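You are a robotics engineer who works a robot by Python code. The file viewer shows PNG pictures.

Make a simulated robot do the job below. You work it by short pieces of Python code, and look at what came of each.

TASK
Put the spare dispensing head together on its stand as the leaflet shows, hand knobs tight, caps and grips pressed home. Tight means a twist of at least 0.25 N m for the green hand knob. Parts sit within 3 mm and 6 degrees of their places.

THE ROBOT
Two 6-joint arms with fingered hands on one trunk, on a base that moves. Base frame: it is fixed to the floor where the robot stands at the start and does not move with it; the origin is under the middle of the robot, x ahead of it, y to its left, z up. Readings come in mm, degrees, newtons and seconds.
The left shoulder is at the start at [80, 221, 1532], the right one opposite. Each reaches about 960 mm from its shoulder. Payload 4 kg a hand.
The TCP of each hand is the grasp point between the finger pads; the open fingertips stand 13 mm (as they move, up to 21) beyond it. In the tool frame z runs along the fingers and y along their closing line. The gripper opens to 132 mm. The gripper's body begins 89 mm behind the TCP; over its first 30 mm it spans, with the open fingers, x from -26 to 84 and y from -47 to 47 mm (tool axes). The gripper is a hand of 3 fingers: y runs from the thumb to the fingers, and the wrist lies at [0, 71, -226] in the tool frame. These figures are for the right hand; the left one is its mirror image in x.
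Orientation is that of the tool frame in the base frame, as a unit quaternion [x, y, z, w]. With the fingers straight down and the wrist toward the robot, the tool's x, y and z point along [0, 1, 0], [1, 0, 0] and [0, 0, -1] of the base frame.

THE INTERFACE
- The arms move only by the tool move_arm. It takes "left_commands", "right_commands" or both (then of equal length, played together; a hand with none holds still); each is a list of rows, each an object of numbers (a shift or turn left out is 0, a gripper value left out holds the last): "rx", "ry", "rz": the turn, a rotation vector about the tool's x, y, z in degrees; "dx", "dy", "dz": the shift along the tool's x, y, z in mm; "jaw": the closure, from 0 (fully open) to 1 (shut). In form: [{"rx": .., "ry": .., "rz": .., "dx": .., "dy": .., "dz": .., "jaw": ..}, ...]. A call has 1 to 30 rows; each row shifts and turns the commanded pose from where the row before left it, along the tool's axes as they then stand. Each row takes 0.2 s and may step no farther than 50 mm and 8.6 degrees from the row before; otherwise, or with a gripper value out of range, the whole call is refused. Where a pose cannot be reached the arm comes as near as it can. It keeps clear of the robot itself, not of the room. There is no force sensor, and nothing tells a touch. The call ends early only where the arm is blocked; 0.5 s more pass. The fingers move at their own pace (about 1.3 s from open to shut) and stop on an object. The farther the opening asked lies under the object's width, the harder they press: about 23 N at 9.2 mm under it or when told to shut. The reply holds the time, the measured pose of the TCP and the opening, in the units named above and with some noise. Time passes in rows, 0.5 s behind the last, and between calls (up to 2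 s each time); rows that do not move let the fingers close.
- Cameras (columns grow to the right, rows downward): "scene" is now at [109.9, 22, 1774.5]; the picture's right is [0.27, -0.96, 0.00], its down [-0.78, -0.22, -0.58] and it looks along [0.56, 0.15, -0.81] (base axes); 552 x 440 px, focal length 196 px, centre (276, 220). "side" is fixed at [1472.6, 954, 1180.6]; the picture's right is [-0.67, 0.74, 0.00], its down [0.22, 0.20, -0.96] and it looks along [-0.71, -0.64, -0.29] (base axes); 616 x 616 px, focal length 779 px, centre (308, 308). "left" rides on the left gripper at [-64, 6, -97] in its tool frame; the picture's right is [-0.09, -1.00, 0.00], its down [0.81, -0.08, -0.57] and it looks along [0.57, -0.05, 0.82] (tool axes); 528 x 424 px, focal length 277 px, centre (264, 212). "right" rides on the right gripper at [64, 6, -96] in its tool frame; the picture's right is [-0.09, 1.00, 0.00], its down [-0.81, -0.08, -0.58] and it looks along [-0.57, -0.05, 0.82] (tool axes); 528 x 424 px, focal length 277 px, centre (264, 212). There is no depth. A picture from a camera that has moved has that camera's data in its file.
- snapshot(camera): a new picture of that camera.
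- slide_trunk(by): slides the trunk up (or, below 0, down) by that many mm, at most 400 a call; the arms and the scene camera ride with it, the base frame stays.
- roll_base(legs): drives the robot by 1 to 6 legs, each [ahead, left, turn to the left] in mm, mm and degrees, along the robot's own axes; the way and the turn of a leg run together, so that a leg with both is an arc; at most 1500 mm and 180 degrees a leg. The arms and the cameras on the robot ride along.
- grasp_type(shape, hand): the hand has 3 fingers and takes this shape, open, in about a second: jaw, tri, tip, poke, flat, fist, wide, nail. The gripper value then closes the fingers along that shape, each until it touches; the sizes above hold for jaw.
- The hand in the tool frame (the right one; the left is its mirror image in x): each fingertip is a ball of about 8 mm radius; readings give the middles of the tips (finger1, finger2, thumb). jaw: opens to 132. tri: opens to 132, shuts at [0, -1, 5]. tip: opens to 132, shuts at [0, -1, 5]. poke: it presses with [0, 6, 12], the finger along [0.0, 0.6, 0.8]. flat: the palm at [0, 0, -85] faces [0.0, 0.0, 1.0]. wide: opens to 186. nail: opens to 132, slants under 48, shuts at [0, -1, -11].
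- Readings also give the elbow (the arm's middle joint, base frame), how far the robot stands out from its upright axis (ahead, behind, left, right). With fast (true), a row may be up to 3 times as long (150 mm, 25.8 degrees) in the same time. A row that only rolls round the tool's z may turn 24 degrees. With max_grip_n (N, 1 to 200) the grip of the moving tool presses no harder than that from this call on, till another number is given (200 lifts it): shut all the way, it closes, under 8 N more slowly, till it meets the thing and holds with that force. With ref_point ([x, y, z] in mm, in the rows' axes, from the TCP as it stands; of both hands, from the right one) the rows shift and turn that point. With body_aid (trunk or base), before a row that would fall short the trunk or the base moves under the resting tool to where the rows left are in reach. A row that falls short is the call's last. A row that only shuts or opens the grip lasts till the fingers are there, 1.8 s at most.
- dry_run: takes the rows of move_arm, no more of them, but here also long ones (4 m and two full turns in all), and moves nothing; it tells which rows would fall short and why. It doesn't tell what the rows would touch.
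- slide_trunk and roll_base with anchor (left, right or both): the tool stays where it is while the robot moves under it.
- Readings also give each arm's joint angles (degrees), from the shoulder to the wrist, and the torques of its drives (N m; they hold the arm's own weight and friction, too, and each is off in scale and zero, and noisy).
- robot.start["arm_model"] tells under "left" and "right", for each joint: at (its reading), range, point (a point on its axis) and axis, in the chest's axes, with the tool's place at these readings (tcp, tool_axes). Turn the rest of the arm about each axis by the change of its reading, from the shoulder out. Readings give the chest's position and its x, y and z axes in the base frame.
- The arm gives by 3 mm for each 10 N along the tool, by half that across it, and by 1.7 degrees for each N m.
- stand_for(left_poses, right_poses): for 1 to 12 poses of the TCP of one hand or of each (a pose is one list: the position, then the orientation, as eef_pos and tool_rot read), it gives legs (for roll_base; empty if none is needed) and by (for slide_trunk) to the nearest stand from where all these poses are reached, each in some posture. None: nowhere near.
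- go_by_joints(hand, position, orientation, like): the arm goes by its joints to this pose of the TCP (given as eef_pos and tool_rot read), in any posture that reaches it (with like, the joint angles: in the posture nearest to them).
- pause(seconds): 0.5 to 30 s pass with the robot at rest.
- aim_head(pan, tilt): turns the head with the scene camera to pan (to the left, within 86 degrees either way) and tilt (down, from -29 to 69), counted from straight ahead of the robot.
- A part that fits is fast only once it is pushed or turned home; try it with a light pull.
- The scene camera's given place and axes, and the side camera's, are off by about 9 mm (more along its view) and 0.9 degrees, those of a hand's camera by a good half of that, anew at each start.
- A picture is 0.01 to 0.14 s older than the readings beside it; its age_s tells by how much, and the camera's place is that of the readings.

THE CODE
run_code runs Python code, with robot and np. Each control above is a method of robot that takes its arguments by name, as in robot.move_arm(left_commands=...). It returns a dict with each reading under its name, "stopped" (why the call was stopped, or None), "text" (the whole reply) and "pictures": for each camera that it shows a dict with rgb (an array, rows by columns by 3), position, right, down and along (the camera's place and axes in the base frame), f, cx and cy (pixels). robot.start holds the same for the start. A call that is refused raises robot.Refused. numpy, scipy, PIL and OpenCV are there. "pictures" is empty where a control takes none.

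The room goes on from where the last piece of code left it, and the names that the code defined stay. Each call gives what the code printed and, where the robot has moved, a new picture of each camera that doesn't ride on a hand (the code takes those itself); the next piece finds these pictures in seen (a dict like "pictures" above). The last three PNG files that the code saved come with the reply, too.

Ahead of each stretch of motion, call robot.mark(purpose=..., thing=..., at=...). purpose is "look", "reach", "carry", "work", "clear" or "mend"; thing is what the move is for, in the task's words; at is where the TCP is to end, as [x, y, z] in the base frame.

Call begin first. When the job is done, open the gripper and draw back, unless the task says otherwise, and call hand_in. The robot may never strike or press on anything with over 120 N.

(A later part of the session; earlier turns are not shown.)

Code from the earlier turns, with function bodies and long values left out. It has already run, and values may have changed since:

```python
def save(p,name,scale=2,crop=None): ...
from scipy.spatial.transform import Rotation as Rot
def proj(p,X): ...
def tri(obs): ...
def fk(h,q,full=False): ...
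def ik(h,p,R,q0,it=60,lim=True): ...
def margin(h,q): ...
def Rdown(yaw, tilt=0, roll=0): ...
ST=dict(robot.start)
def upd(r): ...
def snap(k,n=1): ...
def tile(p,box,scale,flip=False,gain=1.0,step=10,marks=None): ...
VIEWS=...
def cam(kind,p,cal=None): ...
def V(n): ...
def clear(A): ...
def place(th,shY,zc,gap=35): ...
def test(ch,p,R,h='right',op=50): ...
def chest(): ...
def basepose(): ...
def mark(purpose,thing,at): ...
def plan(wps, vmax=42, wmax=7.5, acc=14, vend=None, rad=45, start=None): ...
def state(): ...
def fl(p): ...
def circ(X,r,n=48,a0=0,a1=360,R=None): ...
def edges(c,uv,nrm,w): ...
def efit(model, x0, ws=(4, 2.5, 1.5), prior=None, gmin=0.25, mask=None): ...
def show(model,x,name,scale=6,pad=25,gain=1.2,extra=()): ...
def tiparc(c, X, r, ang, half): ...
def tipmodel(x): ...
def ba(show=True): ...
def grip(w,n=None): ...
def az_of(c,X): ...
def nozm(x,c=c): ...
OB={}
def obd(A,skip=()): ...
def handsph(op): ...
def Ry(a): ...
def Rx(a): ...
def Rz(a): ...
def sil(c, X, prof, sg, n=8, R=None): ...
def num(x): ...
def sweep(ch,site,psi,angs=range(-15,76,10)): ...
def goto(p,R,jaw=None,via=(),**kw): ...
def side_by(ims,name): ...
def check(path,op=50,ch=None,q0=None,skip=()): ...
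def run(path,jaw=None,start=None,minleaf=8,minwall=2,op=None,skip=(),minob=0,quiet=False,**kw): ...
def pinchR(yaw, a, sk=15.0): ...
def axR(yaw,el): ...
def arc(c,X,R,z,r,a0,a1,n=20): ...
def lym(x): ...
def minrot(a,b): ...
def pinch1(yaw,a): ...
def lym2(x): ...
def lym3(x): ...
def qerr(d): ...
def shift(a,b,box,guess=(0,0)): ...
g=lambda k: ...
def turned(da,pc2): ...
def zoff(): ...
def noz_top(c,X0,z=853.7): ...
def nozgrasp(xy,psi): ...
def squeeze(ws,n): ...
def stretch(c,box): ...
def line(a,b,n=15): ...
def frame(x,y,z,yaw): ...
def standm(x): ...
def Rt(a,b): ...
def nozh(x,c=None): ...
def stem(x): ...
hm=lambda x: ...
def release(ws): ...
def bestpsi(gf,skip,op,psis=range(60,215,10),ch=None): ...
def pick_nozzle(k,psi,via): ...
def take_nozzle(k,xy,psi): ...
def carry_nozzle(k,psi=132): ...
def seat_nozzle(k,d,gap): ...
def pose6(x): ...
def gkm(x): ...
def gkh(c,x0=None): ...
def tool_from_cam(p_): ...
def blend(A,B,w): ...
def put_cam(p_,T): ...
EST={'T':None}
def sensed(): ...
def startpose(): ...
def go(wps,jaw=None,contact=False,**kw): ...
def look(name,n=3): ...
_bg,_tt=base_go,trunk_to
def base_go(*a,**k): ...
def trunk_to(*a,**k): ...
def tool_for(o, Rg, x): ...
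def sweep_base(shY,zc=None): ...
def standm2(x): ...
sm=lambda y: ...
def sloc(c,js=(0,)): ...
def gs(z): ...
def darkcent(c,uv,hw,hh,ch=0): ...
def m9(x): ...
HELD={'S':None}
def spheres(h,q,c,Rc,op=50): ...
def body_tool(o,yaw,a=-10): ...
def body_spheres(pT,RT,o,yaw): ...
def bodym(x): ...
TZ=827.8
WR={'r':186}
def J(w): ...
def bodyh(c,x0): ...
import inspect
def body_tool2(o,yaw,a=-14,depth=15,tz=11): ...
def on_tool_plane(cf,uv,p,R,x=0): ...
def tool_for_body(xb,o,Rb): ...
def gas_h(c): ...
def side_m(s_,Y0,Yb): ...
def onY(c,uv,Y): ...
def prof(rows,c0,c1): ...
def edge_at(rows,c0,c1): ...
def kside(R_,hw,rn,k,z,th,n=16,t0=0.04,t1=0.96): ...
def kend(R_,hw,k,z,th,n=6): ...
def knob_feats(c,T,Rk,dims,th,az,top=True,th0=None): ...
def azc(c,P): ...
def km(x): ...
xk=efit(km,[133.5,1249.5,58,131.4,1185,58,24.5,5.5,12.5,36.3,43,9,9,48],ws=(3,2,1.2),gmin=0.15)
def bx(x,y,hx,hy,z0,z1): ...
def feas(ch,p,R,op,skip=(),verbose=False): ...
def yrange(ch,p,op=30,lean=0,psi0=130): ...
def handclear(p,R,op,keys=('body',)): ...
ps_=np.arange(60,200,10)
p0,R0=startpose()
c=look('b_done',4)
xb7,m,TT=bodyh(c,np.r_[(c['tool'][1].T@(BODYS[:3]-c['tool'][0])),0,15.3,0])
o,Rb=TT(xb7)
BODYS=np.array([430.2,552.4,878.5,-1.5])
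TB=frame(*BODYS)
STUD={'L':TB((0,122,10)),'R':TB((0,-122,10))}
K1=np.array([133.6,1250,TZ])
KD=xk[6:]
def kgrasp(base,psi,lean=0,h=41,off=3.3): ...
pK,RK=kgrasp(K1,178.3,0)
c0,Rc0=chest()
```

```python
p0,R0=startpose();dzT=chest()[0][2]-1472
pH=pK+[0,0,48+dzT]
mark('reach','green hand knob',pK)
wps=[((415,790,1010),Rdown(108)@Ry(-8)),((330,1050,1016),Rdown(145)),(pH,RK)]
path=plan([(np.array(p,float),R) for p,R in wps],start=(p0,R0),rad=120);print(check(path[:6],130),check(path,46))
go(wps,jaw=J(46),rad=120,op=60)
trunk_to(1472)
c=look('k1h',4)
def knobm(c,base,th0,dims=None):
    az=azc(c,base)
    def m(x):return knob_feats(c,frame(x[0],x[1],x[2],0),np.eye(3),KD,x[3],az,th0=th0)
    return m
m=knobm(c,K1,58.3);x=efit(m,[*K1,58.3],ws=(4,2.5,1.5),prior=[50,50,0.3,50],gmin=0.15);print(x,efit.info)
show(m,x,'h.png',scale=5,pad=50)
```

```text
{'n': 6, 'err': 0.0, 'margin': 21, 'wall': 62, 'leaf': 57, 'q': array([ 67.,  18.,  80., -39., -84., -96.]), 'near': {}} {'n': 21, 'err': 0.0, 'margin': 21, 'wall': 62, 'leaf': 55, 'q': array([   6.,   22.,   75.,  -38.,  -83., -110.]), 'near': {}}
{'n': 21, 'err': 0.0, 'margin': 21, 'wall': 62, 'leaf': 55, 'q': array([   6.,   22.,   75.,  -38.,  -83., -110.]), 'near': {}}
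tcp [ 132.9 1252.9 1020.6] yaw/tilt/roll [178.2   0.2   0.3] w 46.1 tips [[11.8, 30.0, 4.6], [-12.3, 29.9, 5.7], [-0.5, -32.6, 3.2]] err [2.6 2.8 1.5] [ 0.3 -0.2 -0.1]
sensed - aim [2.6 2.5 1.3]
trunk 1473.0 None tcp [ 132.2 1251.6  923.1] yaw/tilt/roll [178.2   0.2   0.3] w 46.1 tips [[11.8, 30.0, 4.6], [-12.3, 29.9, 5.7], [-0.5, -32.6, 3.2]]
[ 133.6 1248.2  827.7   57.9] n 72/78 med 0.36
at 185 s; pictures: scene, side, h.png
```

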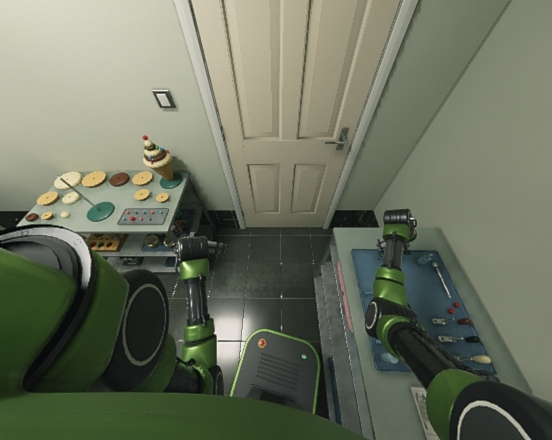

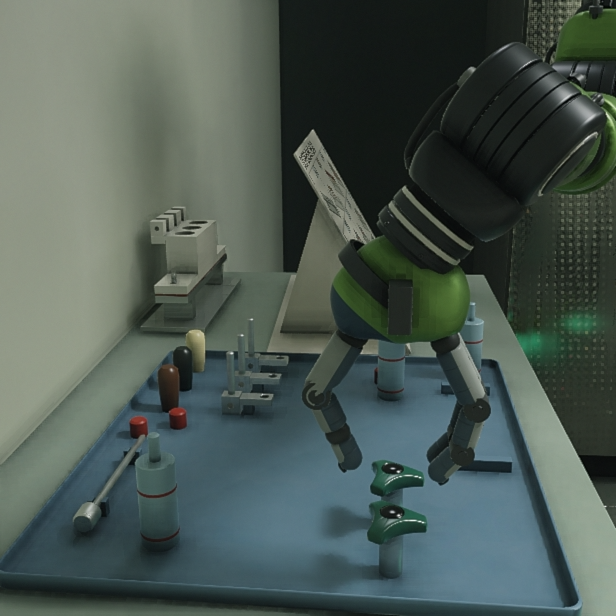

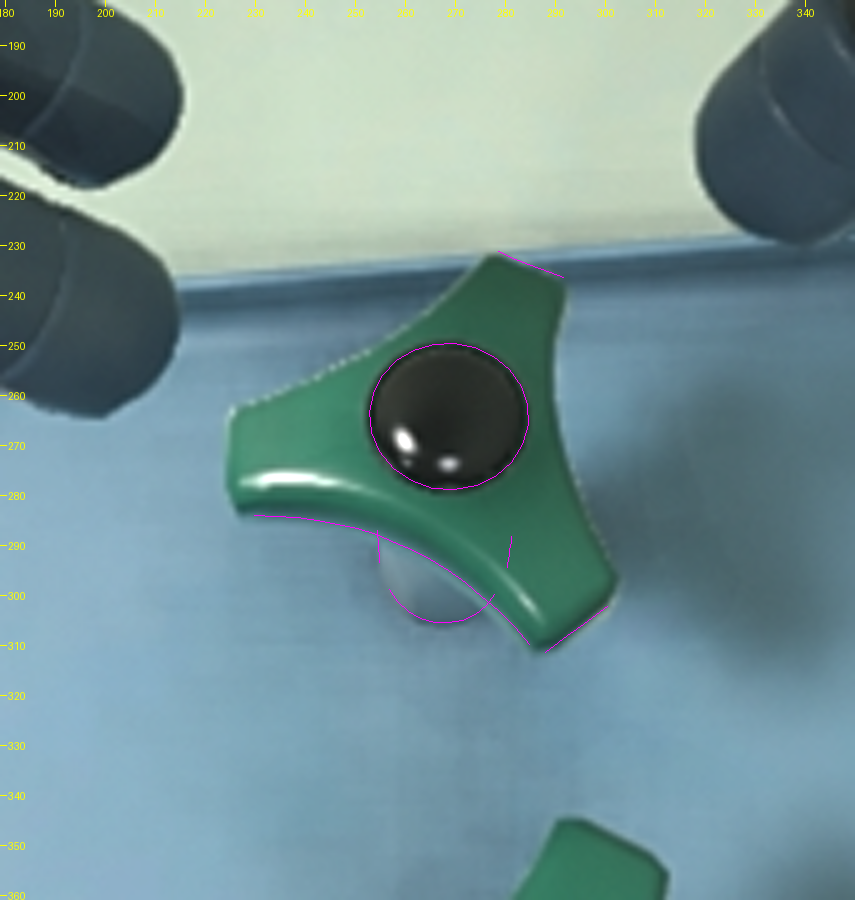

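```python
K1=np.array([133.6,1248.4,TZ]);pK,RK=kgrasp(K1,178.0,0,41,4.3)
go([(pK+[0,0,20],RK),(pK,RK)],vmax=22,acc=10,vend=6,skip=('k1',),op=46,rad=10)
c=look('k1g',4)
def knobm(c,base,th0,stem=False):
    az=azc(c,base)
    def m(x):
        F=knob_feats(c,frame(x[0],x[1],x[2],0),np.eye(3),KD,x[3],az,th0=th0)
        return F if stem else F[:-4]+F[-2:]
    return m
m=knobm(c,K1,58.3);x=efit(m,[*K1,58],ws=(5,2.5,1.5),prior=[50,50,50,50],gmin=0.15);print(x,efit.info)
p,R=c['tool'];tips=np.array(ST['right_fingertips']);print('tips in knob frame',(tips@R.T+p-x[:3])@Rz(x[3]+120))
s_=cam('side',snap('side',4))
side_by([tile(fl(c),(150,110,400,330),3.5,gain=1.2,step=20,marks=[proj(fl(c),P) for _,P in m(x)]),tile(s_,(330,470,470,590),5,gain=1.3)],'h.png')
```

```text
{'n': 5, 'err': 0.0, 'margin': 33, 'wall': 315, 'leaf': 277, 'q': array([   7.,   22.,   68.,  -38.,  -77., -105.]), 'near': {}}
tcp [ 130.5 1249.7  874.3] yaw/tilt/roll [178.1  -0.3  -0.2] w 46.1 tips [[11.8, 30.0, 4.6], [-12.3, 29.9, 5.7], [-0.5, -32.6, 3.2]] err [1.2 1.2 1. ] [-0.2  0.3  0.1]
sensed - aim [0.5 0.4 0.8]
[ 132.9 1248.6  827.4   58.9] n 62/62 med 0.37
tips in knob frame [[ 33.5  11.3  42. ]
 [ 33.  -12.8  40.8]
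 [-29.3  -0.1  43.1]]
at 187 s; pictures: scene, side, h.png
```

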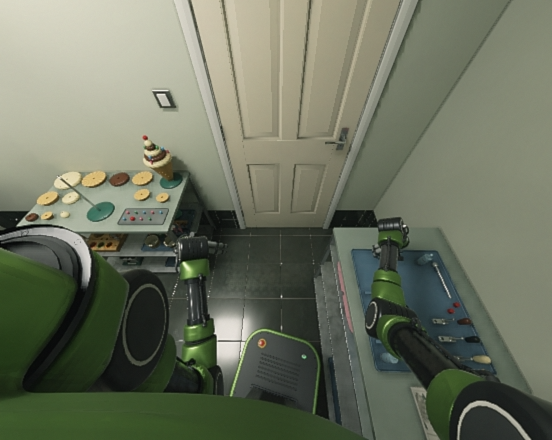

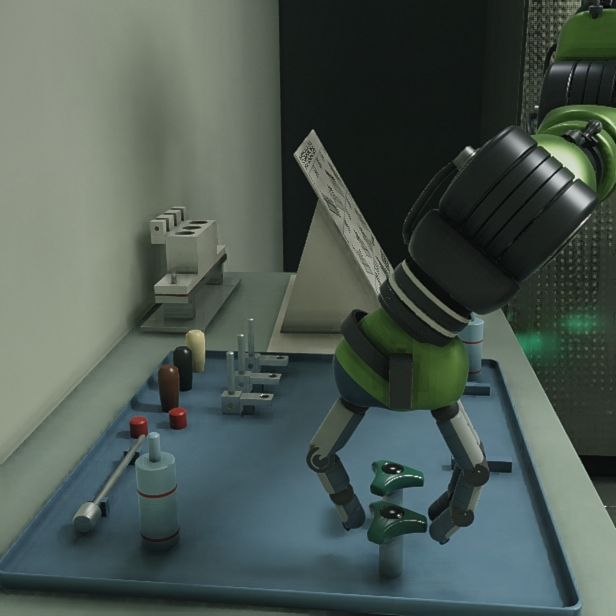

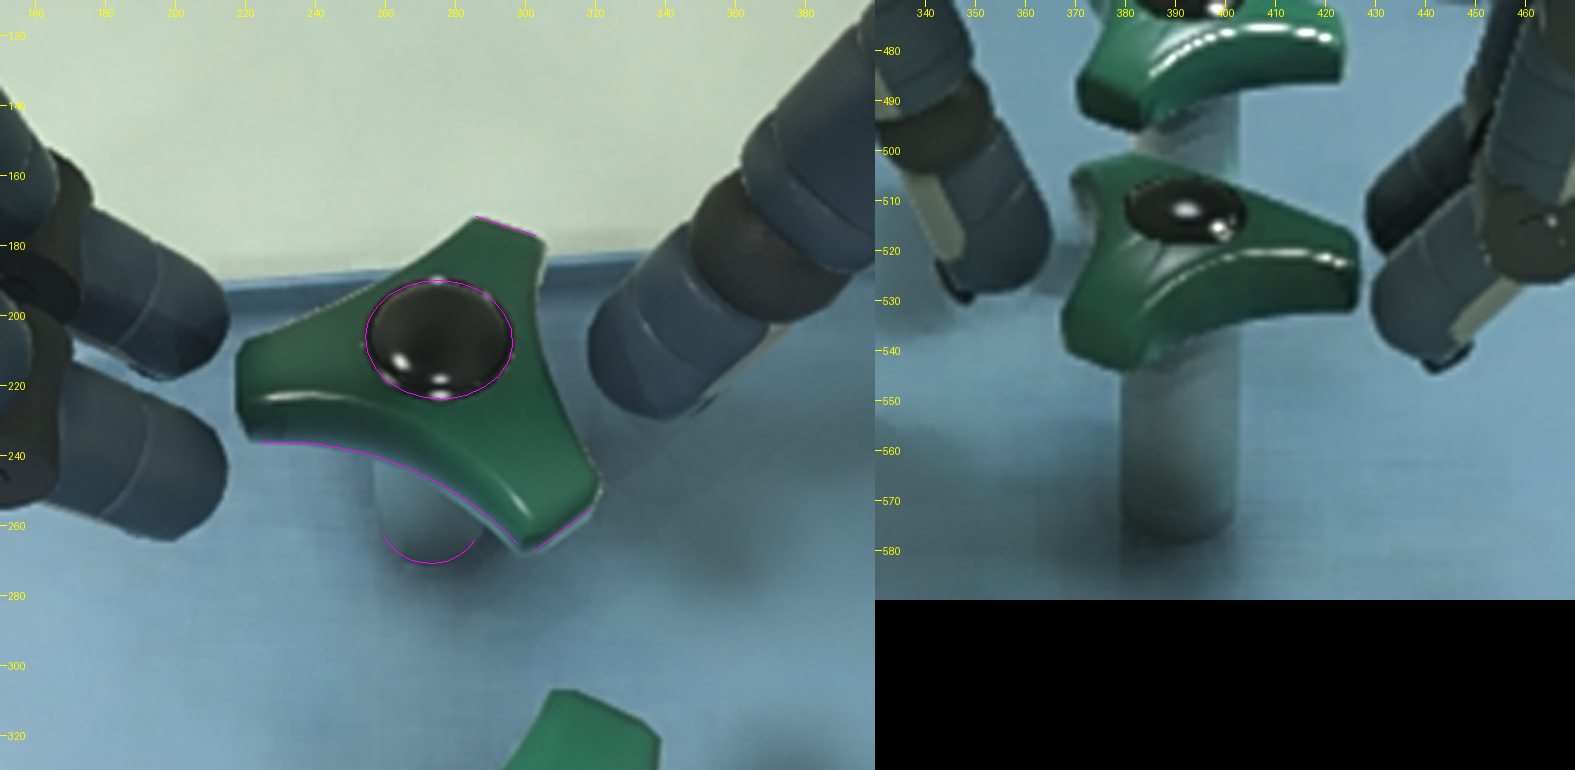

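```python
p0,R0=startpose()
go([(p0+[-1.0,0,-1.2],R0)],jaw=J(37),skip=('k1',),op=40,quiet=True)
grip(22,7)
def knobh(c,x0,th0):
    # knob pose in the tool frame: x = foot position, rotation vector against the upright pose
    p,R=c['tool'];B0=np.array([[0,1,0],[1,0,0],[0,0,-1.]])   # knob x (a lobe) along tool y, knob z against tool z
    def TT(x):return p+R@x[:3],R@Rot.from_rotvec(np.radians(x[3:6])).as_matrix()@B0
    o,Rk=TT(np.array(x0,float));d=Rk.T@(c['position']-o);az=np.degrees(np.arctan2(d[1],d[0]))
    def m(x):
        o,Rk=TT(x);T=lambda P:np.asarray(P,float)@Rk.T+o;R_,hw,rn,z0,z1,sr,cr,cz=KD
        F=knob_feats(c,T,Rk,KD,0,az,th0=0);return F[:-4]+F[-2:]+[(c,sil(c,o,((2,8.5),(10,8.5)),sg,R=Rk)) for sg in(-1,1)]
    x=efit(m,x0,ws=(5,2.5,1.5),gmin=0.15);return x,m,TT
c=look('k1c',4)
xk1,m,TT=knobh(c,[0,-4,45.5,0,0,0],0);o,Rk=TT(xk1);print(xk1,efit.info,o,Rk[:,2])
s_=cam('side',snap('side',4))
side_by([tile(fl(c),(150,110,400,330),3.5,gain=1.2,step=20,marks=[proj(fl(c),P) for _,P in m(xk1)]),tile(s_,(330,470,470,590),5,gain=1.3)],'h.png')
```

```text
tcp [ 129.2 1248.6  872.3] yaw/tilt/roll [178.1  -0.3  -0.2] w 37.9 tips [[12.1, 25.3, 3.7], [-11.6, 27.0, 3.4], [-0.1, -25.2, 3.0]] err [ 0.6 -0.2 -0.3] [-0.1  0.2  0. ]
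sensed - aim [-0.2  0.4 -0.4]
grip: tcp [ 129.1 1248.5  872.8] yaw/tilt/roll [178.1  -0.3  -0.2] w 35.8 tips [[12.4, 24.0, 5.1], [-12.2, 25.9, 4.6], [-0.1, -25.2, 3.0]] None
[ 0.7 -4.3 44.4  1.4  0.5 -0.3] n 78/78 med 0.25 [ 132.5 1247.9  828. ] [-0.  0.  1.]
at 188 s; pictures: scene, side, h.png
```

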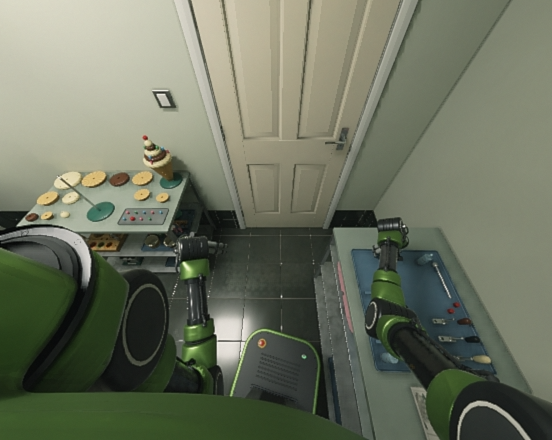

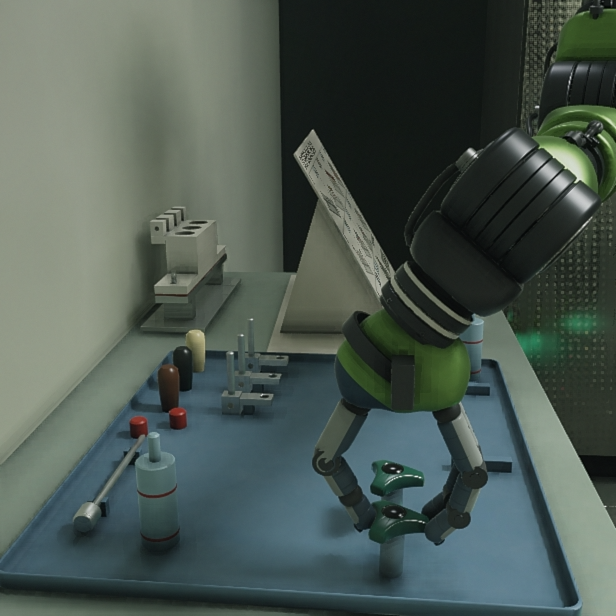

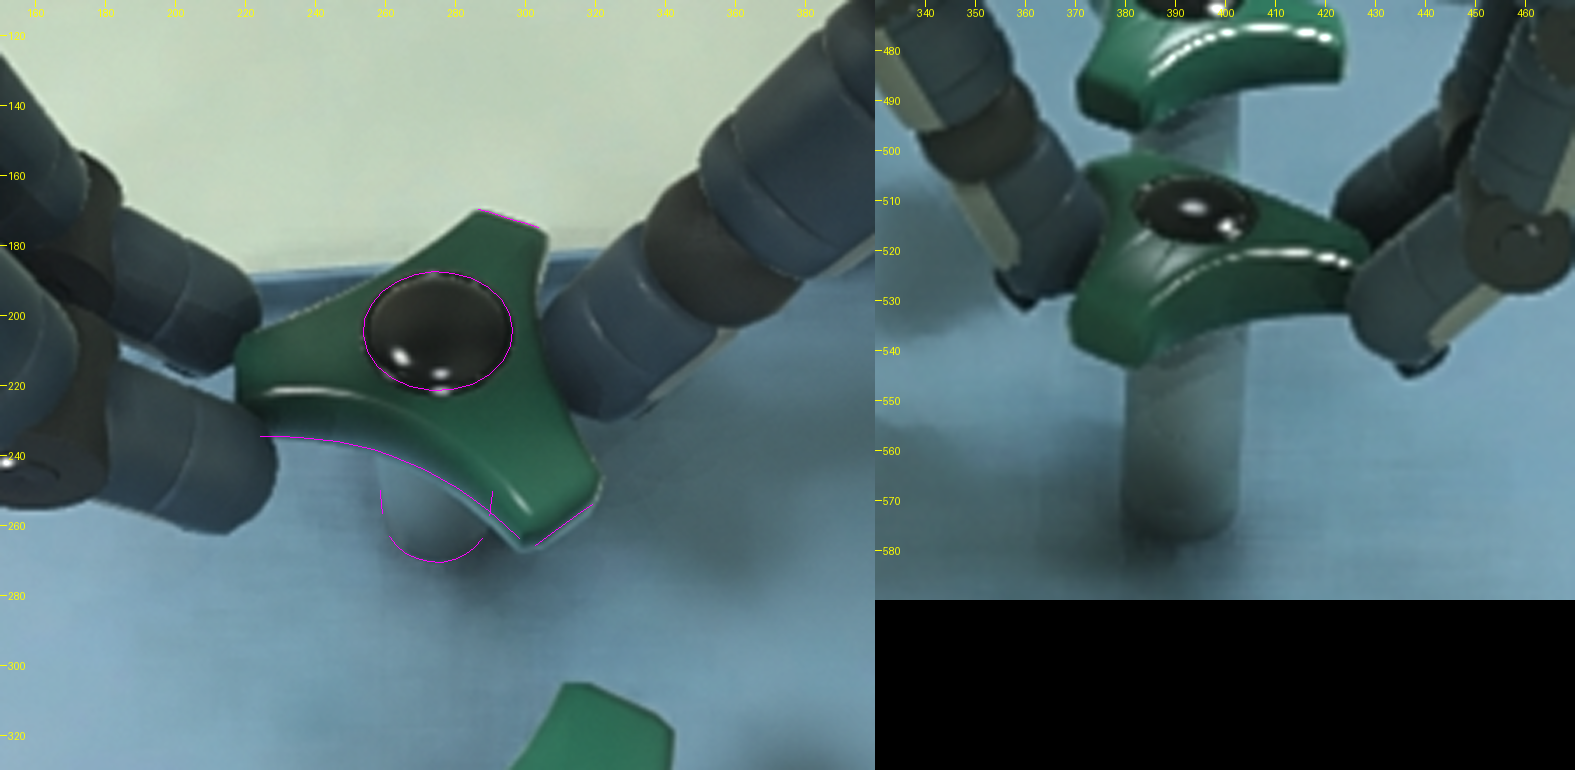

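```python
OB.pop('k1');p0,R0=startpose()
HELD['S']=np.array([(0,-4,36,9),(0,-4,20,9),(0,-4,4,9)]+[(20*np.sin(a),-4+20*np.cos(a),3,7) for a in np.radians([0,120,240])],float)
mark('carry','green hand knob',kgrasp(STUD['L'],186,0,44)[0])
go([(p0+[0,0,40],R0)],vmax=20,acc=9,op=36,minob=-2)
c=look('k1l',4)
xk2,m,TT=knobh(c,xk1,0);o,Rk=TT(xk2);print(xk2,efit.info,o,Rk[:,2]*57.3)
s_=cam('side',snap('side',4))
side_by([tile(fl(c),(150,110,400,330),3.5,gain=1.2,step=20,marks=[proj(fl(c),P) for _,P in m(xk2)]),tile(s_,(330,420,470,550),5,gain=1.3)],'h.png')
p0,R0=startpose()
for tgt in [(415,960,985),(415,960,1000)]:
  for ps in(178,186):
    path=plan([(p0+[40,-40,45],R0),(np.array(tgt,float),Rdown(ps))],start=(p0,R0),rad=80);print(tgt,ps,check(path,36))
    q=check.tr[-1,:6];c0,Rc=chest();c1,_=place(75,510,c0[2],42);mm=[]
    for t in np.linspace(0,1,12):
        A=spheres('right',q,c0+(c1-c0)*t,Rc,36);mm.append((*clear(A),min(obd(A).values())))
    print(np.min(mm,0),c1-c0)
```

```text
{'n': 4, 'err': 0.0, 'margin': 33, 'wall': 323, 'leaf': 277, 'q': array([   7.,   22.,   74.,  -37.,  -82., -110.]), 'near': {'floor': 6.4}}
tcp [ 128.4 1248.7  912.3] yaw/tilt/roll [178.1  -0.3  -0.2] w 33.7 tips [[12.4, 24.0, 5.1], [-11.5, 25.3, 5.3], [-0.1, -24.5, 3.7]] err [-0.1 -0.2 -0.1] [-0.   0.1 -0. ]
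sensed - aim [ 0.6  0.6 -0.1]
[ 1.9 -3.9 44.5  0.8  1.6 -0. ] n 77/78 med 0.30 [ 132.4 1247.2  867.8] [-0.4  1.9 57.3]
(415, 960, 985) 178 {'n': 13, 'err': 0.0, 'margin': 16, 'wall': 33, 'leaf': 106, 'q': array([  53.,   23.,   85.,  -16.,  -71., -156.]), 'near': {}}
[32.9 53.  40.6] [  -5.3 -262.8    0. ]
(415, 960, 985) 186 {'n': 13, 'err': 0.0, 'margin': 7, 'wall': 33, 'leaf': 101, 'q': array([  54.,   22.,   86.,  -10.,  -69., -165.]), 'near': {}}
[33.2 52.5 40.8] [  -5.3 -262.8    0. ]
(415, 960, 1000) 178 {'n': 13, 'err': 0.0, 'margin': 15, 'wall': 33, 'leaf': 109, 'q': array([  53.,   23.,   87.,  -16.,  -73., -157.]), 'near': {}}
[32.9 61.1 53.9] [  -5.3 -262.8    0. ]
(415, 960, 1000) 186 {'n': 13, 'err': 0.0, 'margin': 6, 'wall': 33, 'leaf': 104, 'q': array([  54.,   23.,   88.,  -10.,  -72., -166.]), 'near': {}}
[33.2 61.  54.1] [  -5.3 -262.8    0. ]
at 190 s; pictures: scene, side, h.png
```

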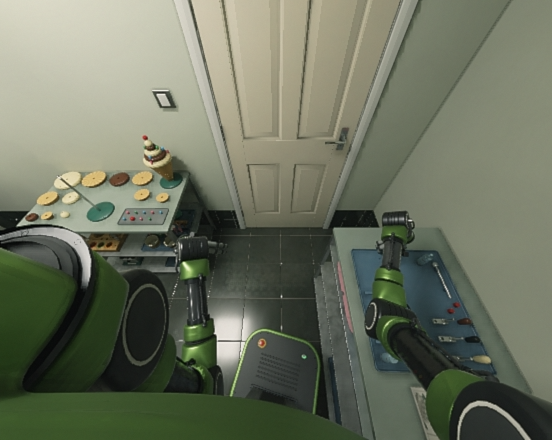

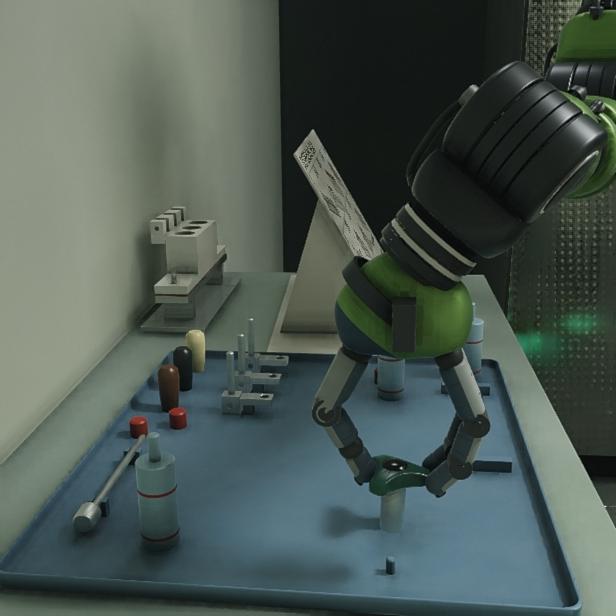

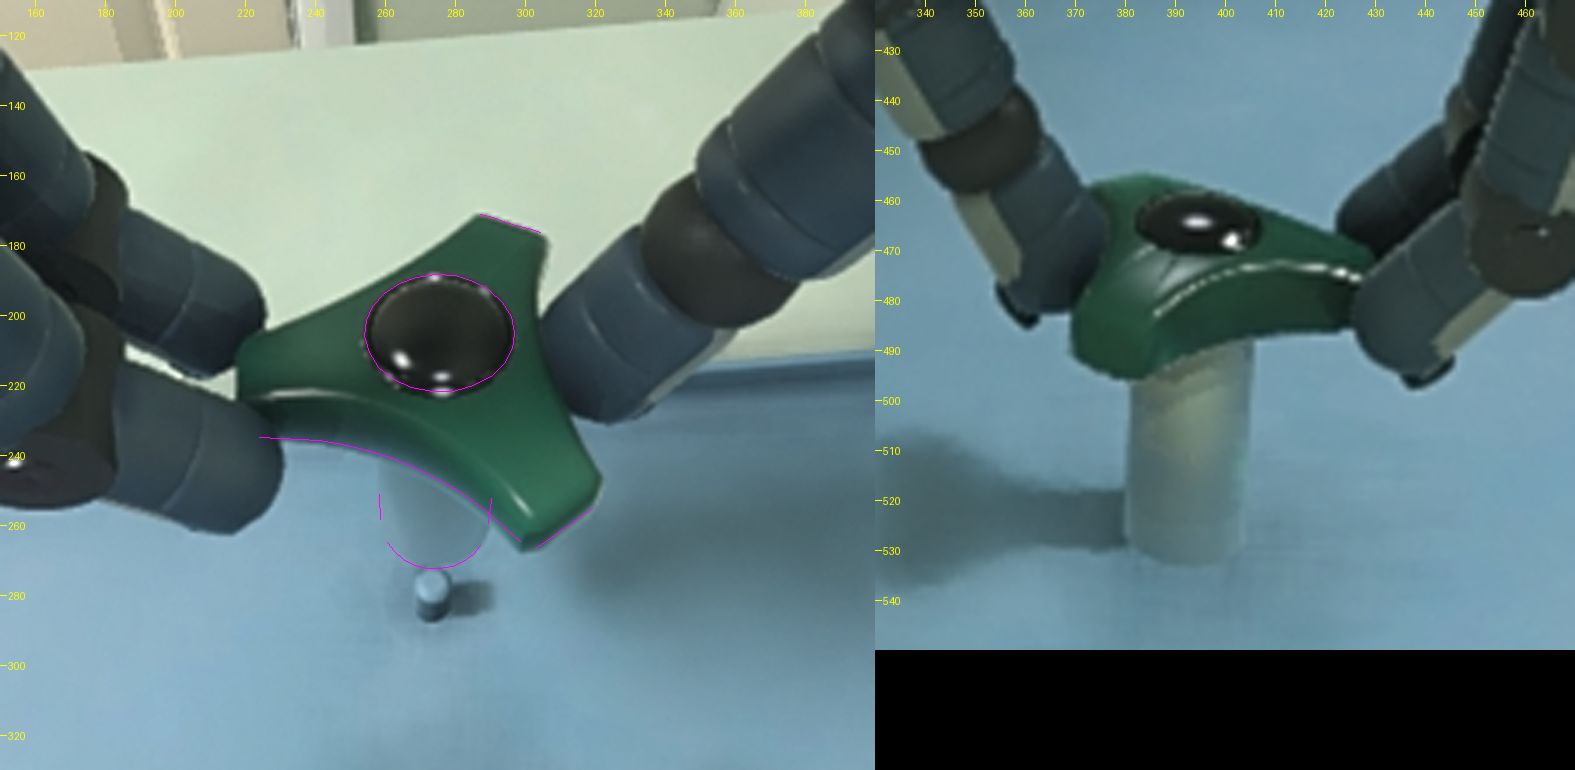

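```python
go([(p0+[40,-40,45],R0),((420,950,982),Rdown(182))],rad=80,op=36,vmax=38,acc=11)
base_go(510)
c=look('k1s',4);print(state(),chest()[0])
xk3,m,TT=knobh(c,xk2,0);o,Rk=TT(xk3);print(xk3,efit.info,o,Rk[:,2]*57.3)
save(fl(c),'h.png',2)
```

```text
{'n': 14, 'err': 0.0, 'margin': 10, 'wall': 28, 'leaf': 97, 'q': array([  55.,   22.,   85.,  -12.,  -69., -162.]), 'near': {}}
tcp [417.3 949.9 982.2] yaw/tilt/roll [-178.3    0.4    0. ] w 20.9 tips [[12.3, 18.9, 6.2], [-11.8, 18.8, 5.8], [-0.2, -20.8, 3.5]] err [-2.7 -0.1  0.2] [ 0.  -0.4 -0.3]
sensed - aim [-2.6 -0.2  0.9]
base [-372.5  492.4   75.1] None tcp [413.5 696.7 982.3] yaw/tilt/roll [-177.8    0.5   -0. ] w 20.7 tips [[12.3, 18.9, 6.2], [-11.5, 19.8, 6.2], [-0.2, -20.8, 3.5]]
tcp [413.5 696.7 982.3] yaw/tilt/roll [-177.8    0.5   -0. ] w 20.7 tips [[12.3, 18.9, 6.2], [-11.5, 19.8, 6.2], [-0.2, -20.8, 3.5]] [-371.3  493.7 1472.9]
[16.4 -0.3 37.5  0.6 16.5 19.7] n 34/78 med 0.26 [414.5 680.2 945.1] [ 1.1 16.1 55. ]
at 197 s; pictures: scene, side, h.png
```

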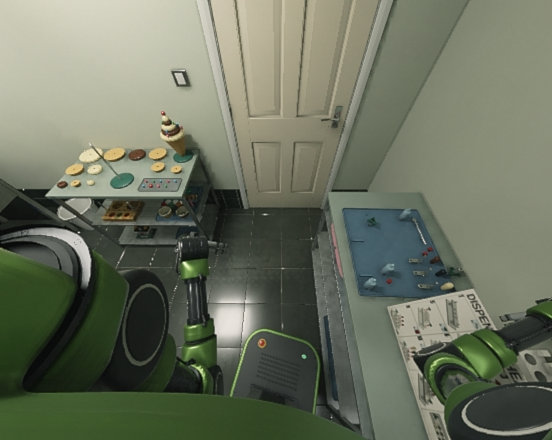

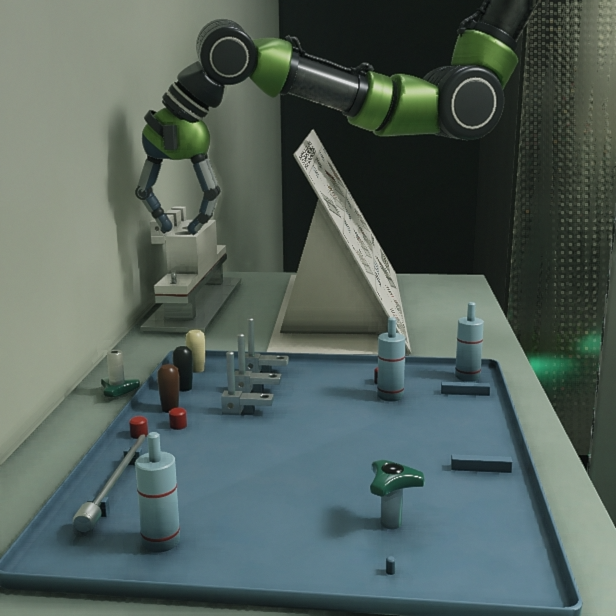

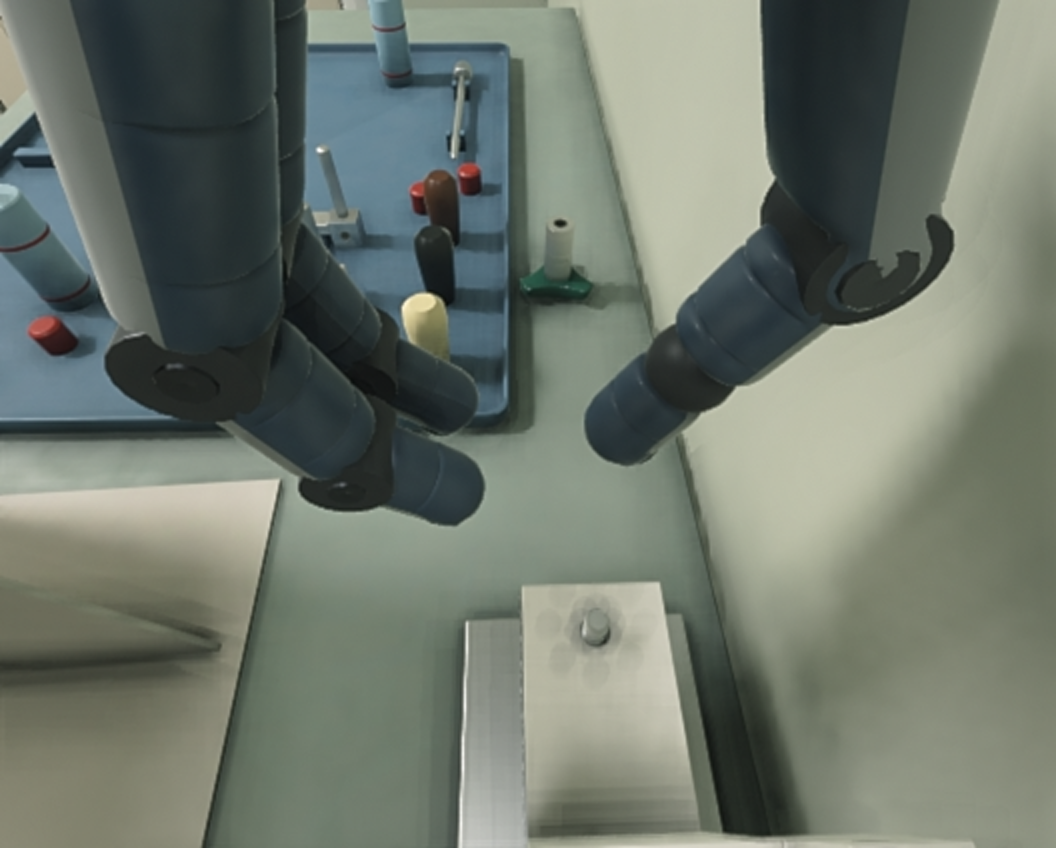

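```python
HELD['S']=None
c=look('kf1',6);s_=cam('side',snap('side',8));cf=fl(c)
P,res=tri([(cf,559.5/2,222/2),(s_,116,352.5)]);print('foot centre',P,res)
side_by([tile(cf,(245,95,315,165),9,gain=1.2,step=10),tile(s_,(90,335,160,410),9,gain=1.6)],'k.png')
for k in ['nuh','nug','nuc','nul','lay1','lay2','lay3','lay4','lay5','lay6','lay7','lay8','lay9','n1r','n1s','n1t']:
    p_=VIEWS[k][1];cc=V(k);p,R=cc.get('tool',(None,None))
    if p is not None:print(k,p.round(),'z',R[:,2].round(2),'y',R[:,1].round(2),'x',R[:,0].round(2),p_.get('tips',np.zeros((3,3)))[:,1])
```

```text
foot centre [442.8 921.3 874.1] [1.1, 1.1]
nuh [ 248. 1220.  904.] z [-0. -0. -1.] y [-0.3  0.9 -0. ] x [-0.9 -0.3  0. ] [ 25.7  26.  -26.4]
nug [ 252. 1218.  850.] z [-0.  0. -1.] y [-0.3  0.9  0.1] x [-0.9 -0.3  0. ] [ 20.   20.  -22.1]
nuc [ 252. 1218.  850.] z [-0.  0. -1.] y [-0.3  0.9  0.1] x [-0.9 -0.3  0. ] [ 15.1  14.3 -16.1]
nul [ 253. 1219.  854.] z [-0.  0. -1.] y [-0.3  0.9  0.1] x [-0.9 -0.3  0. ] [ 15.1  14.3 -16.1]
lay1 [ 232. 1253.  854.] z [ 0.1 -0.9 -0.3] y [-1.  -0.1  0. ] x [ 0.  -0.3  0.9] [ 14.   13.  -14.7]
lay2 [ 233. 1252.  848.] z [ 0.1 -0.9 -0.3] y [-1.  -0.1  0. ] x [ 0.  -0.3  1. ] [ 27.1  26.7 -28.7]
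lay3 [ 232. 1251.  852.] z [-0.2  0.3 -0.9] y [-1.  -0.3  0.1] x [ 0.2 -0.9 -0.4] [ 27.1  26.7 -28.7]
lay4 [ 233. 1250.  848.] z [-0.2  0.3 -0.9] y [-0.9 -0.3  0.1] x [ 0.2 -0.9 -0.4] [ 23.9  24.4 -25.4]
lay5 [ 230. 1253.  848.] z [-0.2  0.3 -0.9] y [-0.9 -0.3  0.1] x [ 0.2 -0.9 -0.4] [ 23.9  24.4 -25.4]
lay6 [ 230. 1252.  848.] z [-0.2  0.3 -0.9] y [-0.9 -0.3  0.1] x [ 0.2 -0.9 -0.4] [ 21.1  18.2 -20.3]
lay7 [ 231. 1252.  855.] z [-0.1  0.2 -1. ] y [-1.  -0.2  0.1] x [ 0.2 -0.9 -0.2] [ 21.1  18.2 -20.3]
lay8 [ 236. 1256.  848.] z [ 0.3 -0.6 -0.7] y [-0.9 -0.3 -0.1] x [ 0.1 -0.7  0.7] [ 21.1  19.1 -20.3]
lay9 [ 235. 1255.  850.] z [ 0.3 -0.6 -0.7] y [-0.9 -0.3 -0.1] x [ 0.1 -0.7  0.7] [ 28.6  28.  -28.5]
n1r [ 238. 1247.  863.] z [-0. -0. -1.] y [-1.  -0.3  0. ] x [ 0.3 -1.  -0. ] [ 28.6  29.1 -28.5]
n1s [ 239. 1247.  850.] z [-0. -0. -1.] y [-1.  -0.3  0. ] x [ 0.3 -1.  -0. ] [ 19.4  19.2 -20.1]
n1t [ 240. 1248.  865.] z [-0. -0. -1.] y [-1.  -0.3  0. ] x [ 0.3 -1.  -0. ] [ 17.3  19.2 -20.1]
at 201 s; pictures: k.png
```

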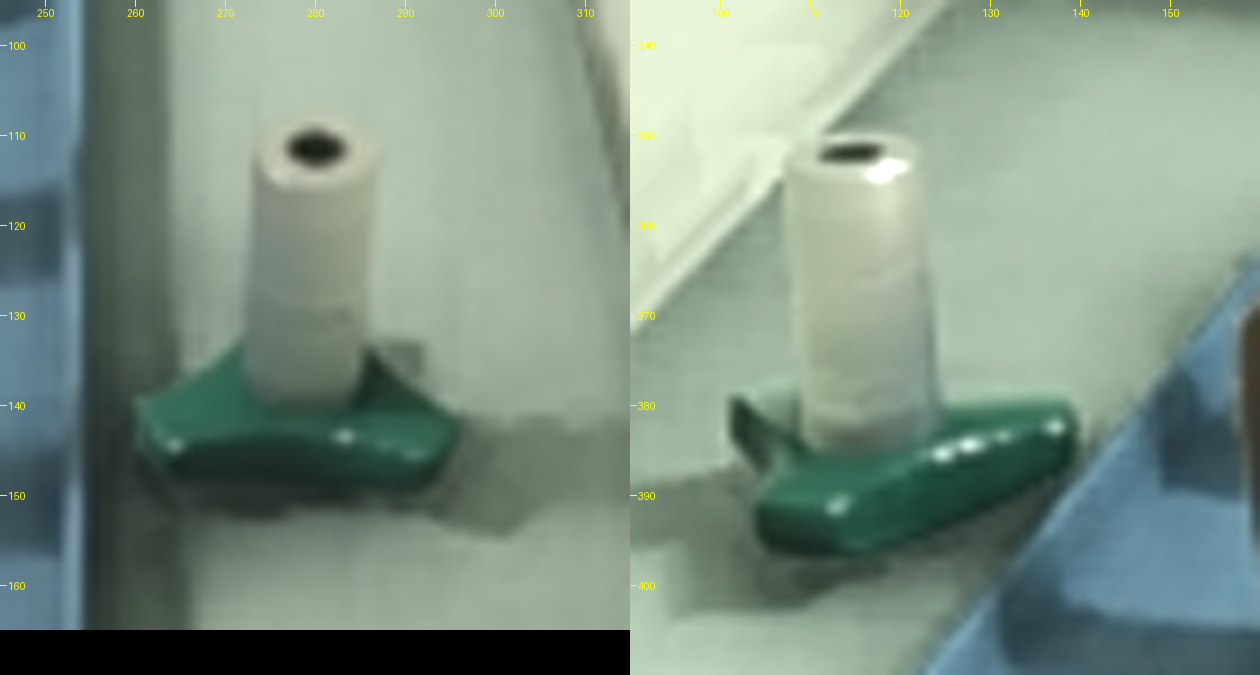

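```python
KF=np.array([442.8,921.3,823.0])
OB['kf']=[('c',KF[0],KF[1],26,820,836),('c',KF[0],KF[1],9,820,874)];OB['peg1']=[('c',133.5,1248.5,4,820,838)]
def seq(ch,poses,q0=None,op=30,skip=('kf',)):
    c_,Rc=ch
    if q0 is None:
        t=test(ch,*poses[0],op=op)
        if t is None:return None
        q0=t[0]
    path=plan(poses[1:],start=poses[0],rad=60,vmax=60,wmax=12,acc=60)
    return check(path,op,ch=ch,q0=q0,skip=skip)
pF=np.array([KF[0]+1.3,KF[1]-2.3,823+49-17+4.5]);RF=Rdown(120)
out=[]
for shY in(760,830,900):
  for zc in(1472,):
    ch=place(75,shY,zc,42);print(shY,zc,'pick',test(ch,pF,RF))
    for P in((190,1060),(250,1080)):
      for ps in(-60,-30,0,30,60,90,120,150,180):
        pl=np.array([*P,TZ+27]);R1=Rdown(ps)@Ry(71)
        poses=[(pF,RF),(pF+[0,0,90],RF),(pl+[0,0,110],Rdown((120+ps)/2)@Ry(35)),(pl+[0,0,30],R1),(pl,R1),(pl+[0,0,-10],Rdown(ps)@Ry(-10))]
        r=seq(ch,poses)
        if r and r['err']<1.5:print('   ',P,ps,r)
```

```text
760 1472 pick (array([ 53.1,  39.1,  36.7, -41.5, -74.1, -86.8]), 34.69668549866644, (np.float64(16.311244389057038), np.float64(90.34583319271988)))
830 1472 pick (array([ 59.6,  32.5,  48.5, -40.5, -73.7, -95.4]), 41.28236849490888, (np.float64(16.321757427561636), np.float64(109.10427163760812)))
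900 1472 pick (array([  66.7,   28.9,   54.5,  -39.2,  -71.1, -102.6]), 40.346722622864974, (np.float64(16.313280949397438), np.float64(131.80561296787323)))
    (190, 1060) 180 {'n': 18, 'err': 0.0, 'margin': 6, 'wall': 17, 'leaf': 135, 'q': array([  50.,  -15.,  106.,  -12.,  -51., -147.]), 'near': {'floor': 2.3, 'k2': -4.5}}
at 201 s; pictures: none, as the robot has not moved
```

```python
def anyik(ch,p,R):
    c_,Rc=ch;pc=Rc.T@(np.array(p,float)-c_);Rr=Rc.T@R;w=pc+Rr@np.array([0,71,-226.]);az=-np.degrees(np.arctan2(w[1]+221,w[0]-78));S=[]
    for j5,j6,j7 in[(-40,-70,-90),(40,-70,90),(0,-60,0),(0,60,0),(-90,-60,0),(90,-60,0),(0,40,140),(0,40,-140),(-90,60,90),(90,60,-90),(-90,-60,-120),(90,-60,120)]:
        q,e=ik('right',pc,Rr,[az,20,70,j5,j6,j7],it=40)
        if e<0.5 and margin('right',q)>2 and not any(np.abs(q-s).max()<3 for s in S):S.append(q)
    return S
ps_=np.arange(-180,180,30);print('               ',' '.join('%4d'%p for p in ps_))
for shY,zc in((780,1472),(780,1350),(900,1472),(1000,1472)):
    ch=place(75,shY,zc,42)
    for P in((120,1030),(200,1060),(280,1100)):
        print(shY,zc,P,' '.join('%4d'%len(anyik(ch,[*P,TZ+27],Rdown(ps)@Ry(71))) for ps in ps_))
```

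```text
-180 -150 -120  -90  -60  -30    0   30   60   90  120  150
780 1472 (120, 1030)    0    2    2    2    2    2    0    0    0    0    0    0
780 1472 (200, 1060)    0    2    2    2    1    1    2    0    0    0    0    0
780 1472 (280, 1100)    0    0    2    2    1    2    0    0    0    0    0    0
780 1350 (120, 1030)    0    2    1    1    2    1    0    0    0    0    0    0
780 1350 (200, 1060)    2    2    1    2    2    2    0    0    0    0    0    0
780 1350 (280, 1100)    0    2    1    2    2    2    0    0    0    0    0    0
900 1472 (120, 1030)    2    2    2    2    3    0    0    0    0    0    0    2
900 1472 (200, 1060)    2    2    2    2    1    2    0    0    0    0    0    0
900 1472 (280, 1100)    0    2    2    2    1    2    0    0    0    0    0    0
1000 1472 (120, 1030)    2    2    2    1    0    0    0    0    0    0    0    2
1000 1472 (200, 1060)    2    2    2    2    1    0    0    0    0    0    0    2
1000 1472 (280, 1100)    2    2    2    2    1    2    0    0    0    0    0    0
at 201 s; pictures: none, as the robot has not moved
```

```python
def jposes(ch,q0,q1,n):
    c_,Rc=ch;L=[]
    for t in np.linspace(0,1,n+1)[1:]:
        p,R=fk('right',q0+(q1-q0)*t);L.append((c_+Rc@p,Rc@R))
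    return L
for shY in(780,840):
    ch=place(75,shY,1472,42);q0=test(ch,pF+[-20,10,90],RF)[0];print(shY,q0)
    for P in((190,1060),(230,1090)):
      for ps in(-150,-120,-90,-70,-50,-30):
        pl=np.array([*P,TZ+27]);R1=Rdown(ps)@Ry(71)
        for q1 in anyik(ch,pl+[0,0,50],R1):
            L=jposes(ch,q0,q1,20);r=check(L,14,ch=ch,q0=q0,skip=('kf',))
            r2=seq(ch,[(pl+[0,0,50],R1),(pl,R1),(pl+[0,0,-10],Rdown(ps)@Ry(-8))],q0=q1)
            if r2['err']<1.5:print('  ',P,ps,q1.round(),'| wall',r['wall'],'leaf',r['leaf'],r['near'],'zmin/max',round(min(p[2] for p,_ in L)),round(max(p[2] for p,_ in L)),'|',r2['margin'],r2['q'],r2['leaf'],r2['near'])
```

```text
780 [  53.2   30.3   67.3  -39.6  -90.6 -101.2]
   (190, 1060) -150 [   5.   17.   54.  -77.  -84. -150.] | wall 48 leaf 121 {'l1': 6.9} zmin/max 895 941 | 2 [  37.   -4.   96.    1.  -51. -170.] 174 {'floor': 2.7, 'k2': -26.1}
   (190, 1060) -70 [ 32. -23.  96.  94. -18.   3.] | wall 51 leaf 113 {} zmin/max 889 956 | 26 [ 45.  10.  80.  41. -89. 103.] 141 {'floor': 2.7}
   (190, 1060) -50 [ 52. -20.  94.  83. -57.   3.] | wall 50 leaf 71 {'p2': 7.7, 'c2': 8.3, 'gBr': -5.2, 'l1': -1.0} zmin/max 872 927 | 15 [  43.   14.   74.   39. -100.   88.] 68 {'floor': 2.7, 'p2': -2.2, 'p3': -10.3}
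   (190, 1060) -30 [ 63. -11.  87.  76. -86.  -1.] | wall 49 leaf 19 {'floor': 9.7, 'p2': -3.8, 'c2': 6.8, 'gBr': -14.0, 'l1': -7.3} zmin/max 865 929 | 5 [  41.   17.   70.   34. -110.   72.] 12 {'floor': 2.7, 'p2': -32.0}
   (230, 1090) -70 [ 33. -16.  91.  88. -19.  10.] | wall 48 leaf 113 {} zmin/max 896 958 | 29 [ 44.  18.  68.  41. -86. 101.] 144 {'floor': 2.7}
   (230, 1090) -50 [ 50. -13.  89.  82. -54.   5.] | wall 48 leaf 85 {'p2': 9.6, 'gBr': 6.8} zmin/max 882 929 | 18 [ 43.  23.  61.  39. -97.  85.] 78 {'floor': 2.7, 'p2': -22.9, 'p3': 7.3}
   (230, 1090) -30 [ 59.  -4.  81.  77. -83.   0.] | wall 47 leaf 42 {'c2': 9.6, 'gBr': -6.9, 'l1': -1.8} zmin/max 874 931 | 10 [  41.   27.   55.   33. -105.   69.] 39 {'floor': 2.7, 'p2': 4.3}
840 [  59.1   26.7   73.1  -38.7  -88.7 -107. ]
   (190, 1060) -70 [ 47. -28.  99.  92. -32.   0.] | wall 50 leaf 128 {} zmin/max 883 936 | 21 [ 52.   5.  86.  40. -94.  98.] 144 {'floor': 2.7}
   (190, 1060) -50 [ 67. -22.  96.  80. -71.  -0.] | wall 50 leaf 61 {'floor': 10.7, 'p2': 6.4, 'c2': 3.9, 'gBr': -13.7, 'l1': -10.5} zmin/max 867 928 | 10 [  50.    9.   81.   38. -105.   83.] 69 {'floor': 2.7, 'p2': -2.2, 'p3': -10.5}
   (190, 1060) -30 [ 75. -12.  88.  73. -98.  -4.] | wall 49 leaf 18 {'floor': 9.8, 'p2': -3.8, 'c2': 6.8, 'gBr': -12.7, 'gBk': 9.5, 'l1': -7.1, 'l2': 6.6} zmin/max 865 930 | 0 [  47.   12.   77.   32. -115.   68.] 12 {'floor': 2.7, 'p2': -32.0}
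   (230, 1090) -90 [ 26. -19.  93.  85.   8.  19.] | wall 45 leaf 135 {'p1': 5.8} zmin/max 905 1002 | 35 [ 51.   9.  81.  40. -80. 114.] 163 {'floor': 2.7}
   (230, 1090) -70 [ 45. -21.  95.  88. -30.   6.] | wall 48 leaf 129 {} zmin/max 892 944 | 23 [ 50.  13.  75.  40. -92.  98.] 148 {'floor': 2.7}
   (230, 1090) -50 [ 62. -16.  91.  80. -66.   3.] | wall 48 leaf 83 {'p2': 9.6, 'gBr': 1.8, 'l1': 4.1} zmin/max 879 929 | 13 [  49.   17.   70.   38. -102.   82.] 78 {'floor': 2.7, 'p2': -22.9, 'p3': 9.9}
   (230, 1090) -30 [ 70.  -6.  82.  74. -93.  -2.] | wall 47 leaf 42 {'c2': 9.1, 'gBr': -10.7, 'l1': -3.0} zmin/max 874 931 | 4 [  46.   20.   65.   32. -111.   66.] 44 {'floor': 2.7, 'p2': 4.3}
at 201 s; pictures: none, as the robot has not moved
```

```python
def stem_grasp(axis_pt,psi,lean=-2.0):
    # V grip on a thin upright cylinder: the tips' middle at axis_pt
    R=Rdown(psi)@Rx(lean);return np.array(axis_pt,float)-R@np.array([0,2.3,4.6]),R
pF,RF=stem_grasp([KF[0],KF[1],856],120)
mark('mend','green hand knob',pF)
print(sweep_base(785))
base_go(785)
go([(pF+[0,0,42],RF)],jaw=J(30),op=30)
c=look('kf2',4);s_=cam('side',snap('side',6))
def kfm(x):
    Rk=axR([x[3]/57.3,x[4]/57.3,1]) if False else Rot.from_rotvec(np.radians([x[3],x[4],0])).as_matrix();o=np.array(x[:3]);T=lambda P:np.asarray(P,float)@Rk.T+o
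    return [(c,T(circ((0,0,0),4.2,20))),(s_,T(circ((0,0,0),4.2,12)))]+[(k,sil(k,o,((-3,8.5),(-30,8.5)),sg,R=Rk)) for sg in(-1,1) for k in(c,s_)]
x=efit(kfm,[442.8,921.3,873.5,0,0],ws=(4,2.5,1.5),gmin=0.12);print(x,efit.info)
show(kfm,x,'k.png',scale=6,pad=45)
```

```text
[38.7 50.9 63.2]
base [-367.9  760.6   74.6] None tcp [416.7 955.9 983.5] yaw/tilt/roll [-178.4    0.4    0.1] w 20.7 tips [[12.3, 18.9, 6.2], [-11.5, 19.8, 6.2], [-0.2, -20.8, 3.5]]
{'n': 11, 'err': 0.0, 'margin': 13, 'wall': 14, 'leaf': 91, 'q': array([ 55.,  34.,  53., -38., -82., -96.]), 'near': {}}
tcp [443.7 919.3 901.6] yaw/tilt/roll [120.   -0.8   1.6] w 27.9 tips [[12.7, 23.5, 5.8], [-12.2, 21.1, 6.8], [-0.9, -24.5, 4.9]] err [-0.3  0.2 -0.9] [-0.1 -0.2 -0. ]
sensed - aim [-0.   0.5 -0.6]
[444.  920.  873.8   0.3   1.3] n 64/64 med 0.16
at 208 s; pictures: scene, side, k.png
```

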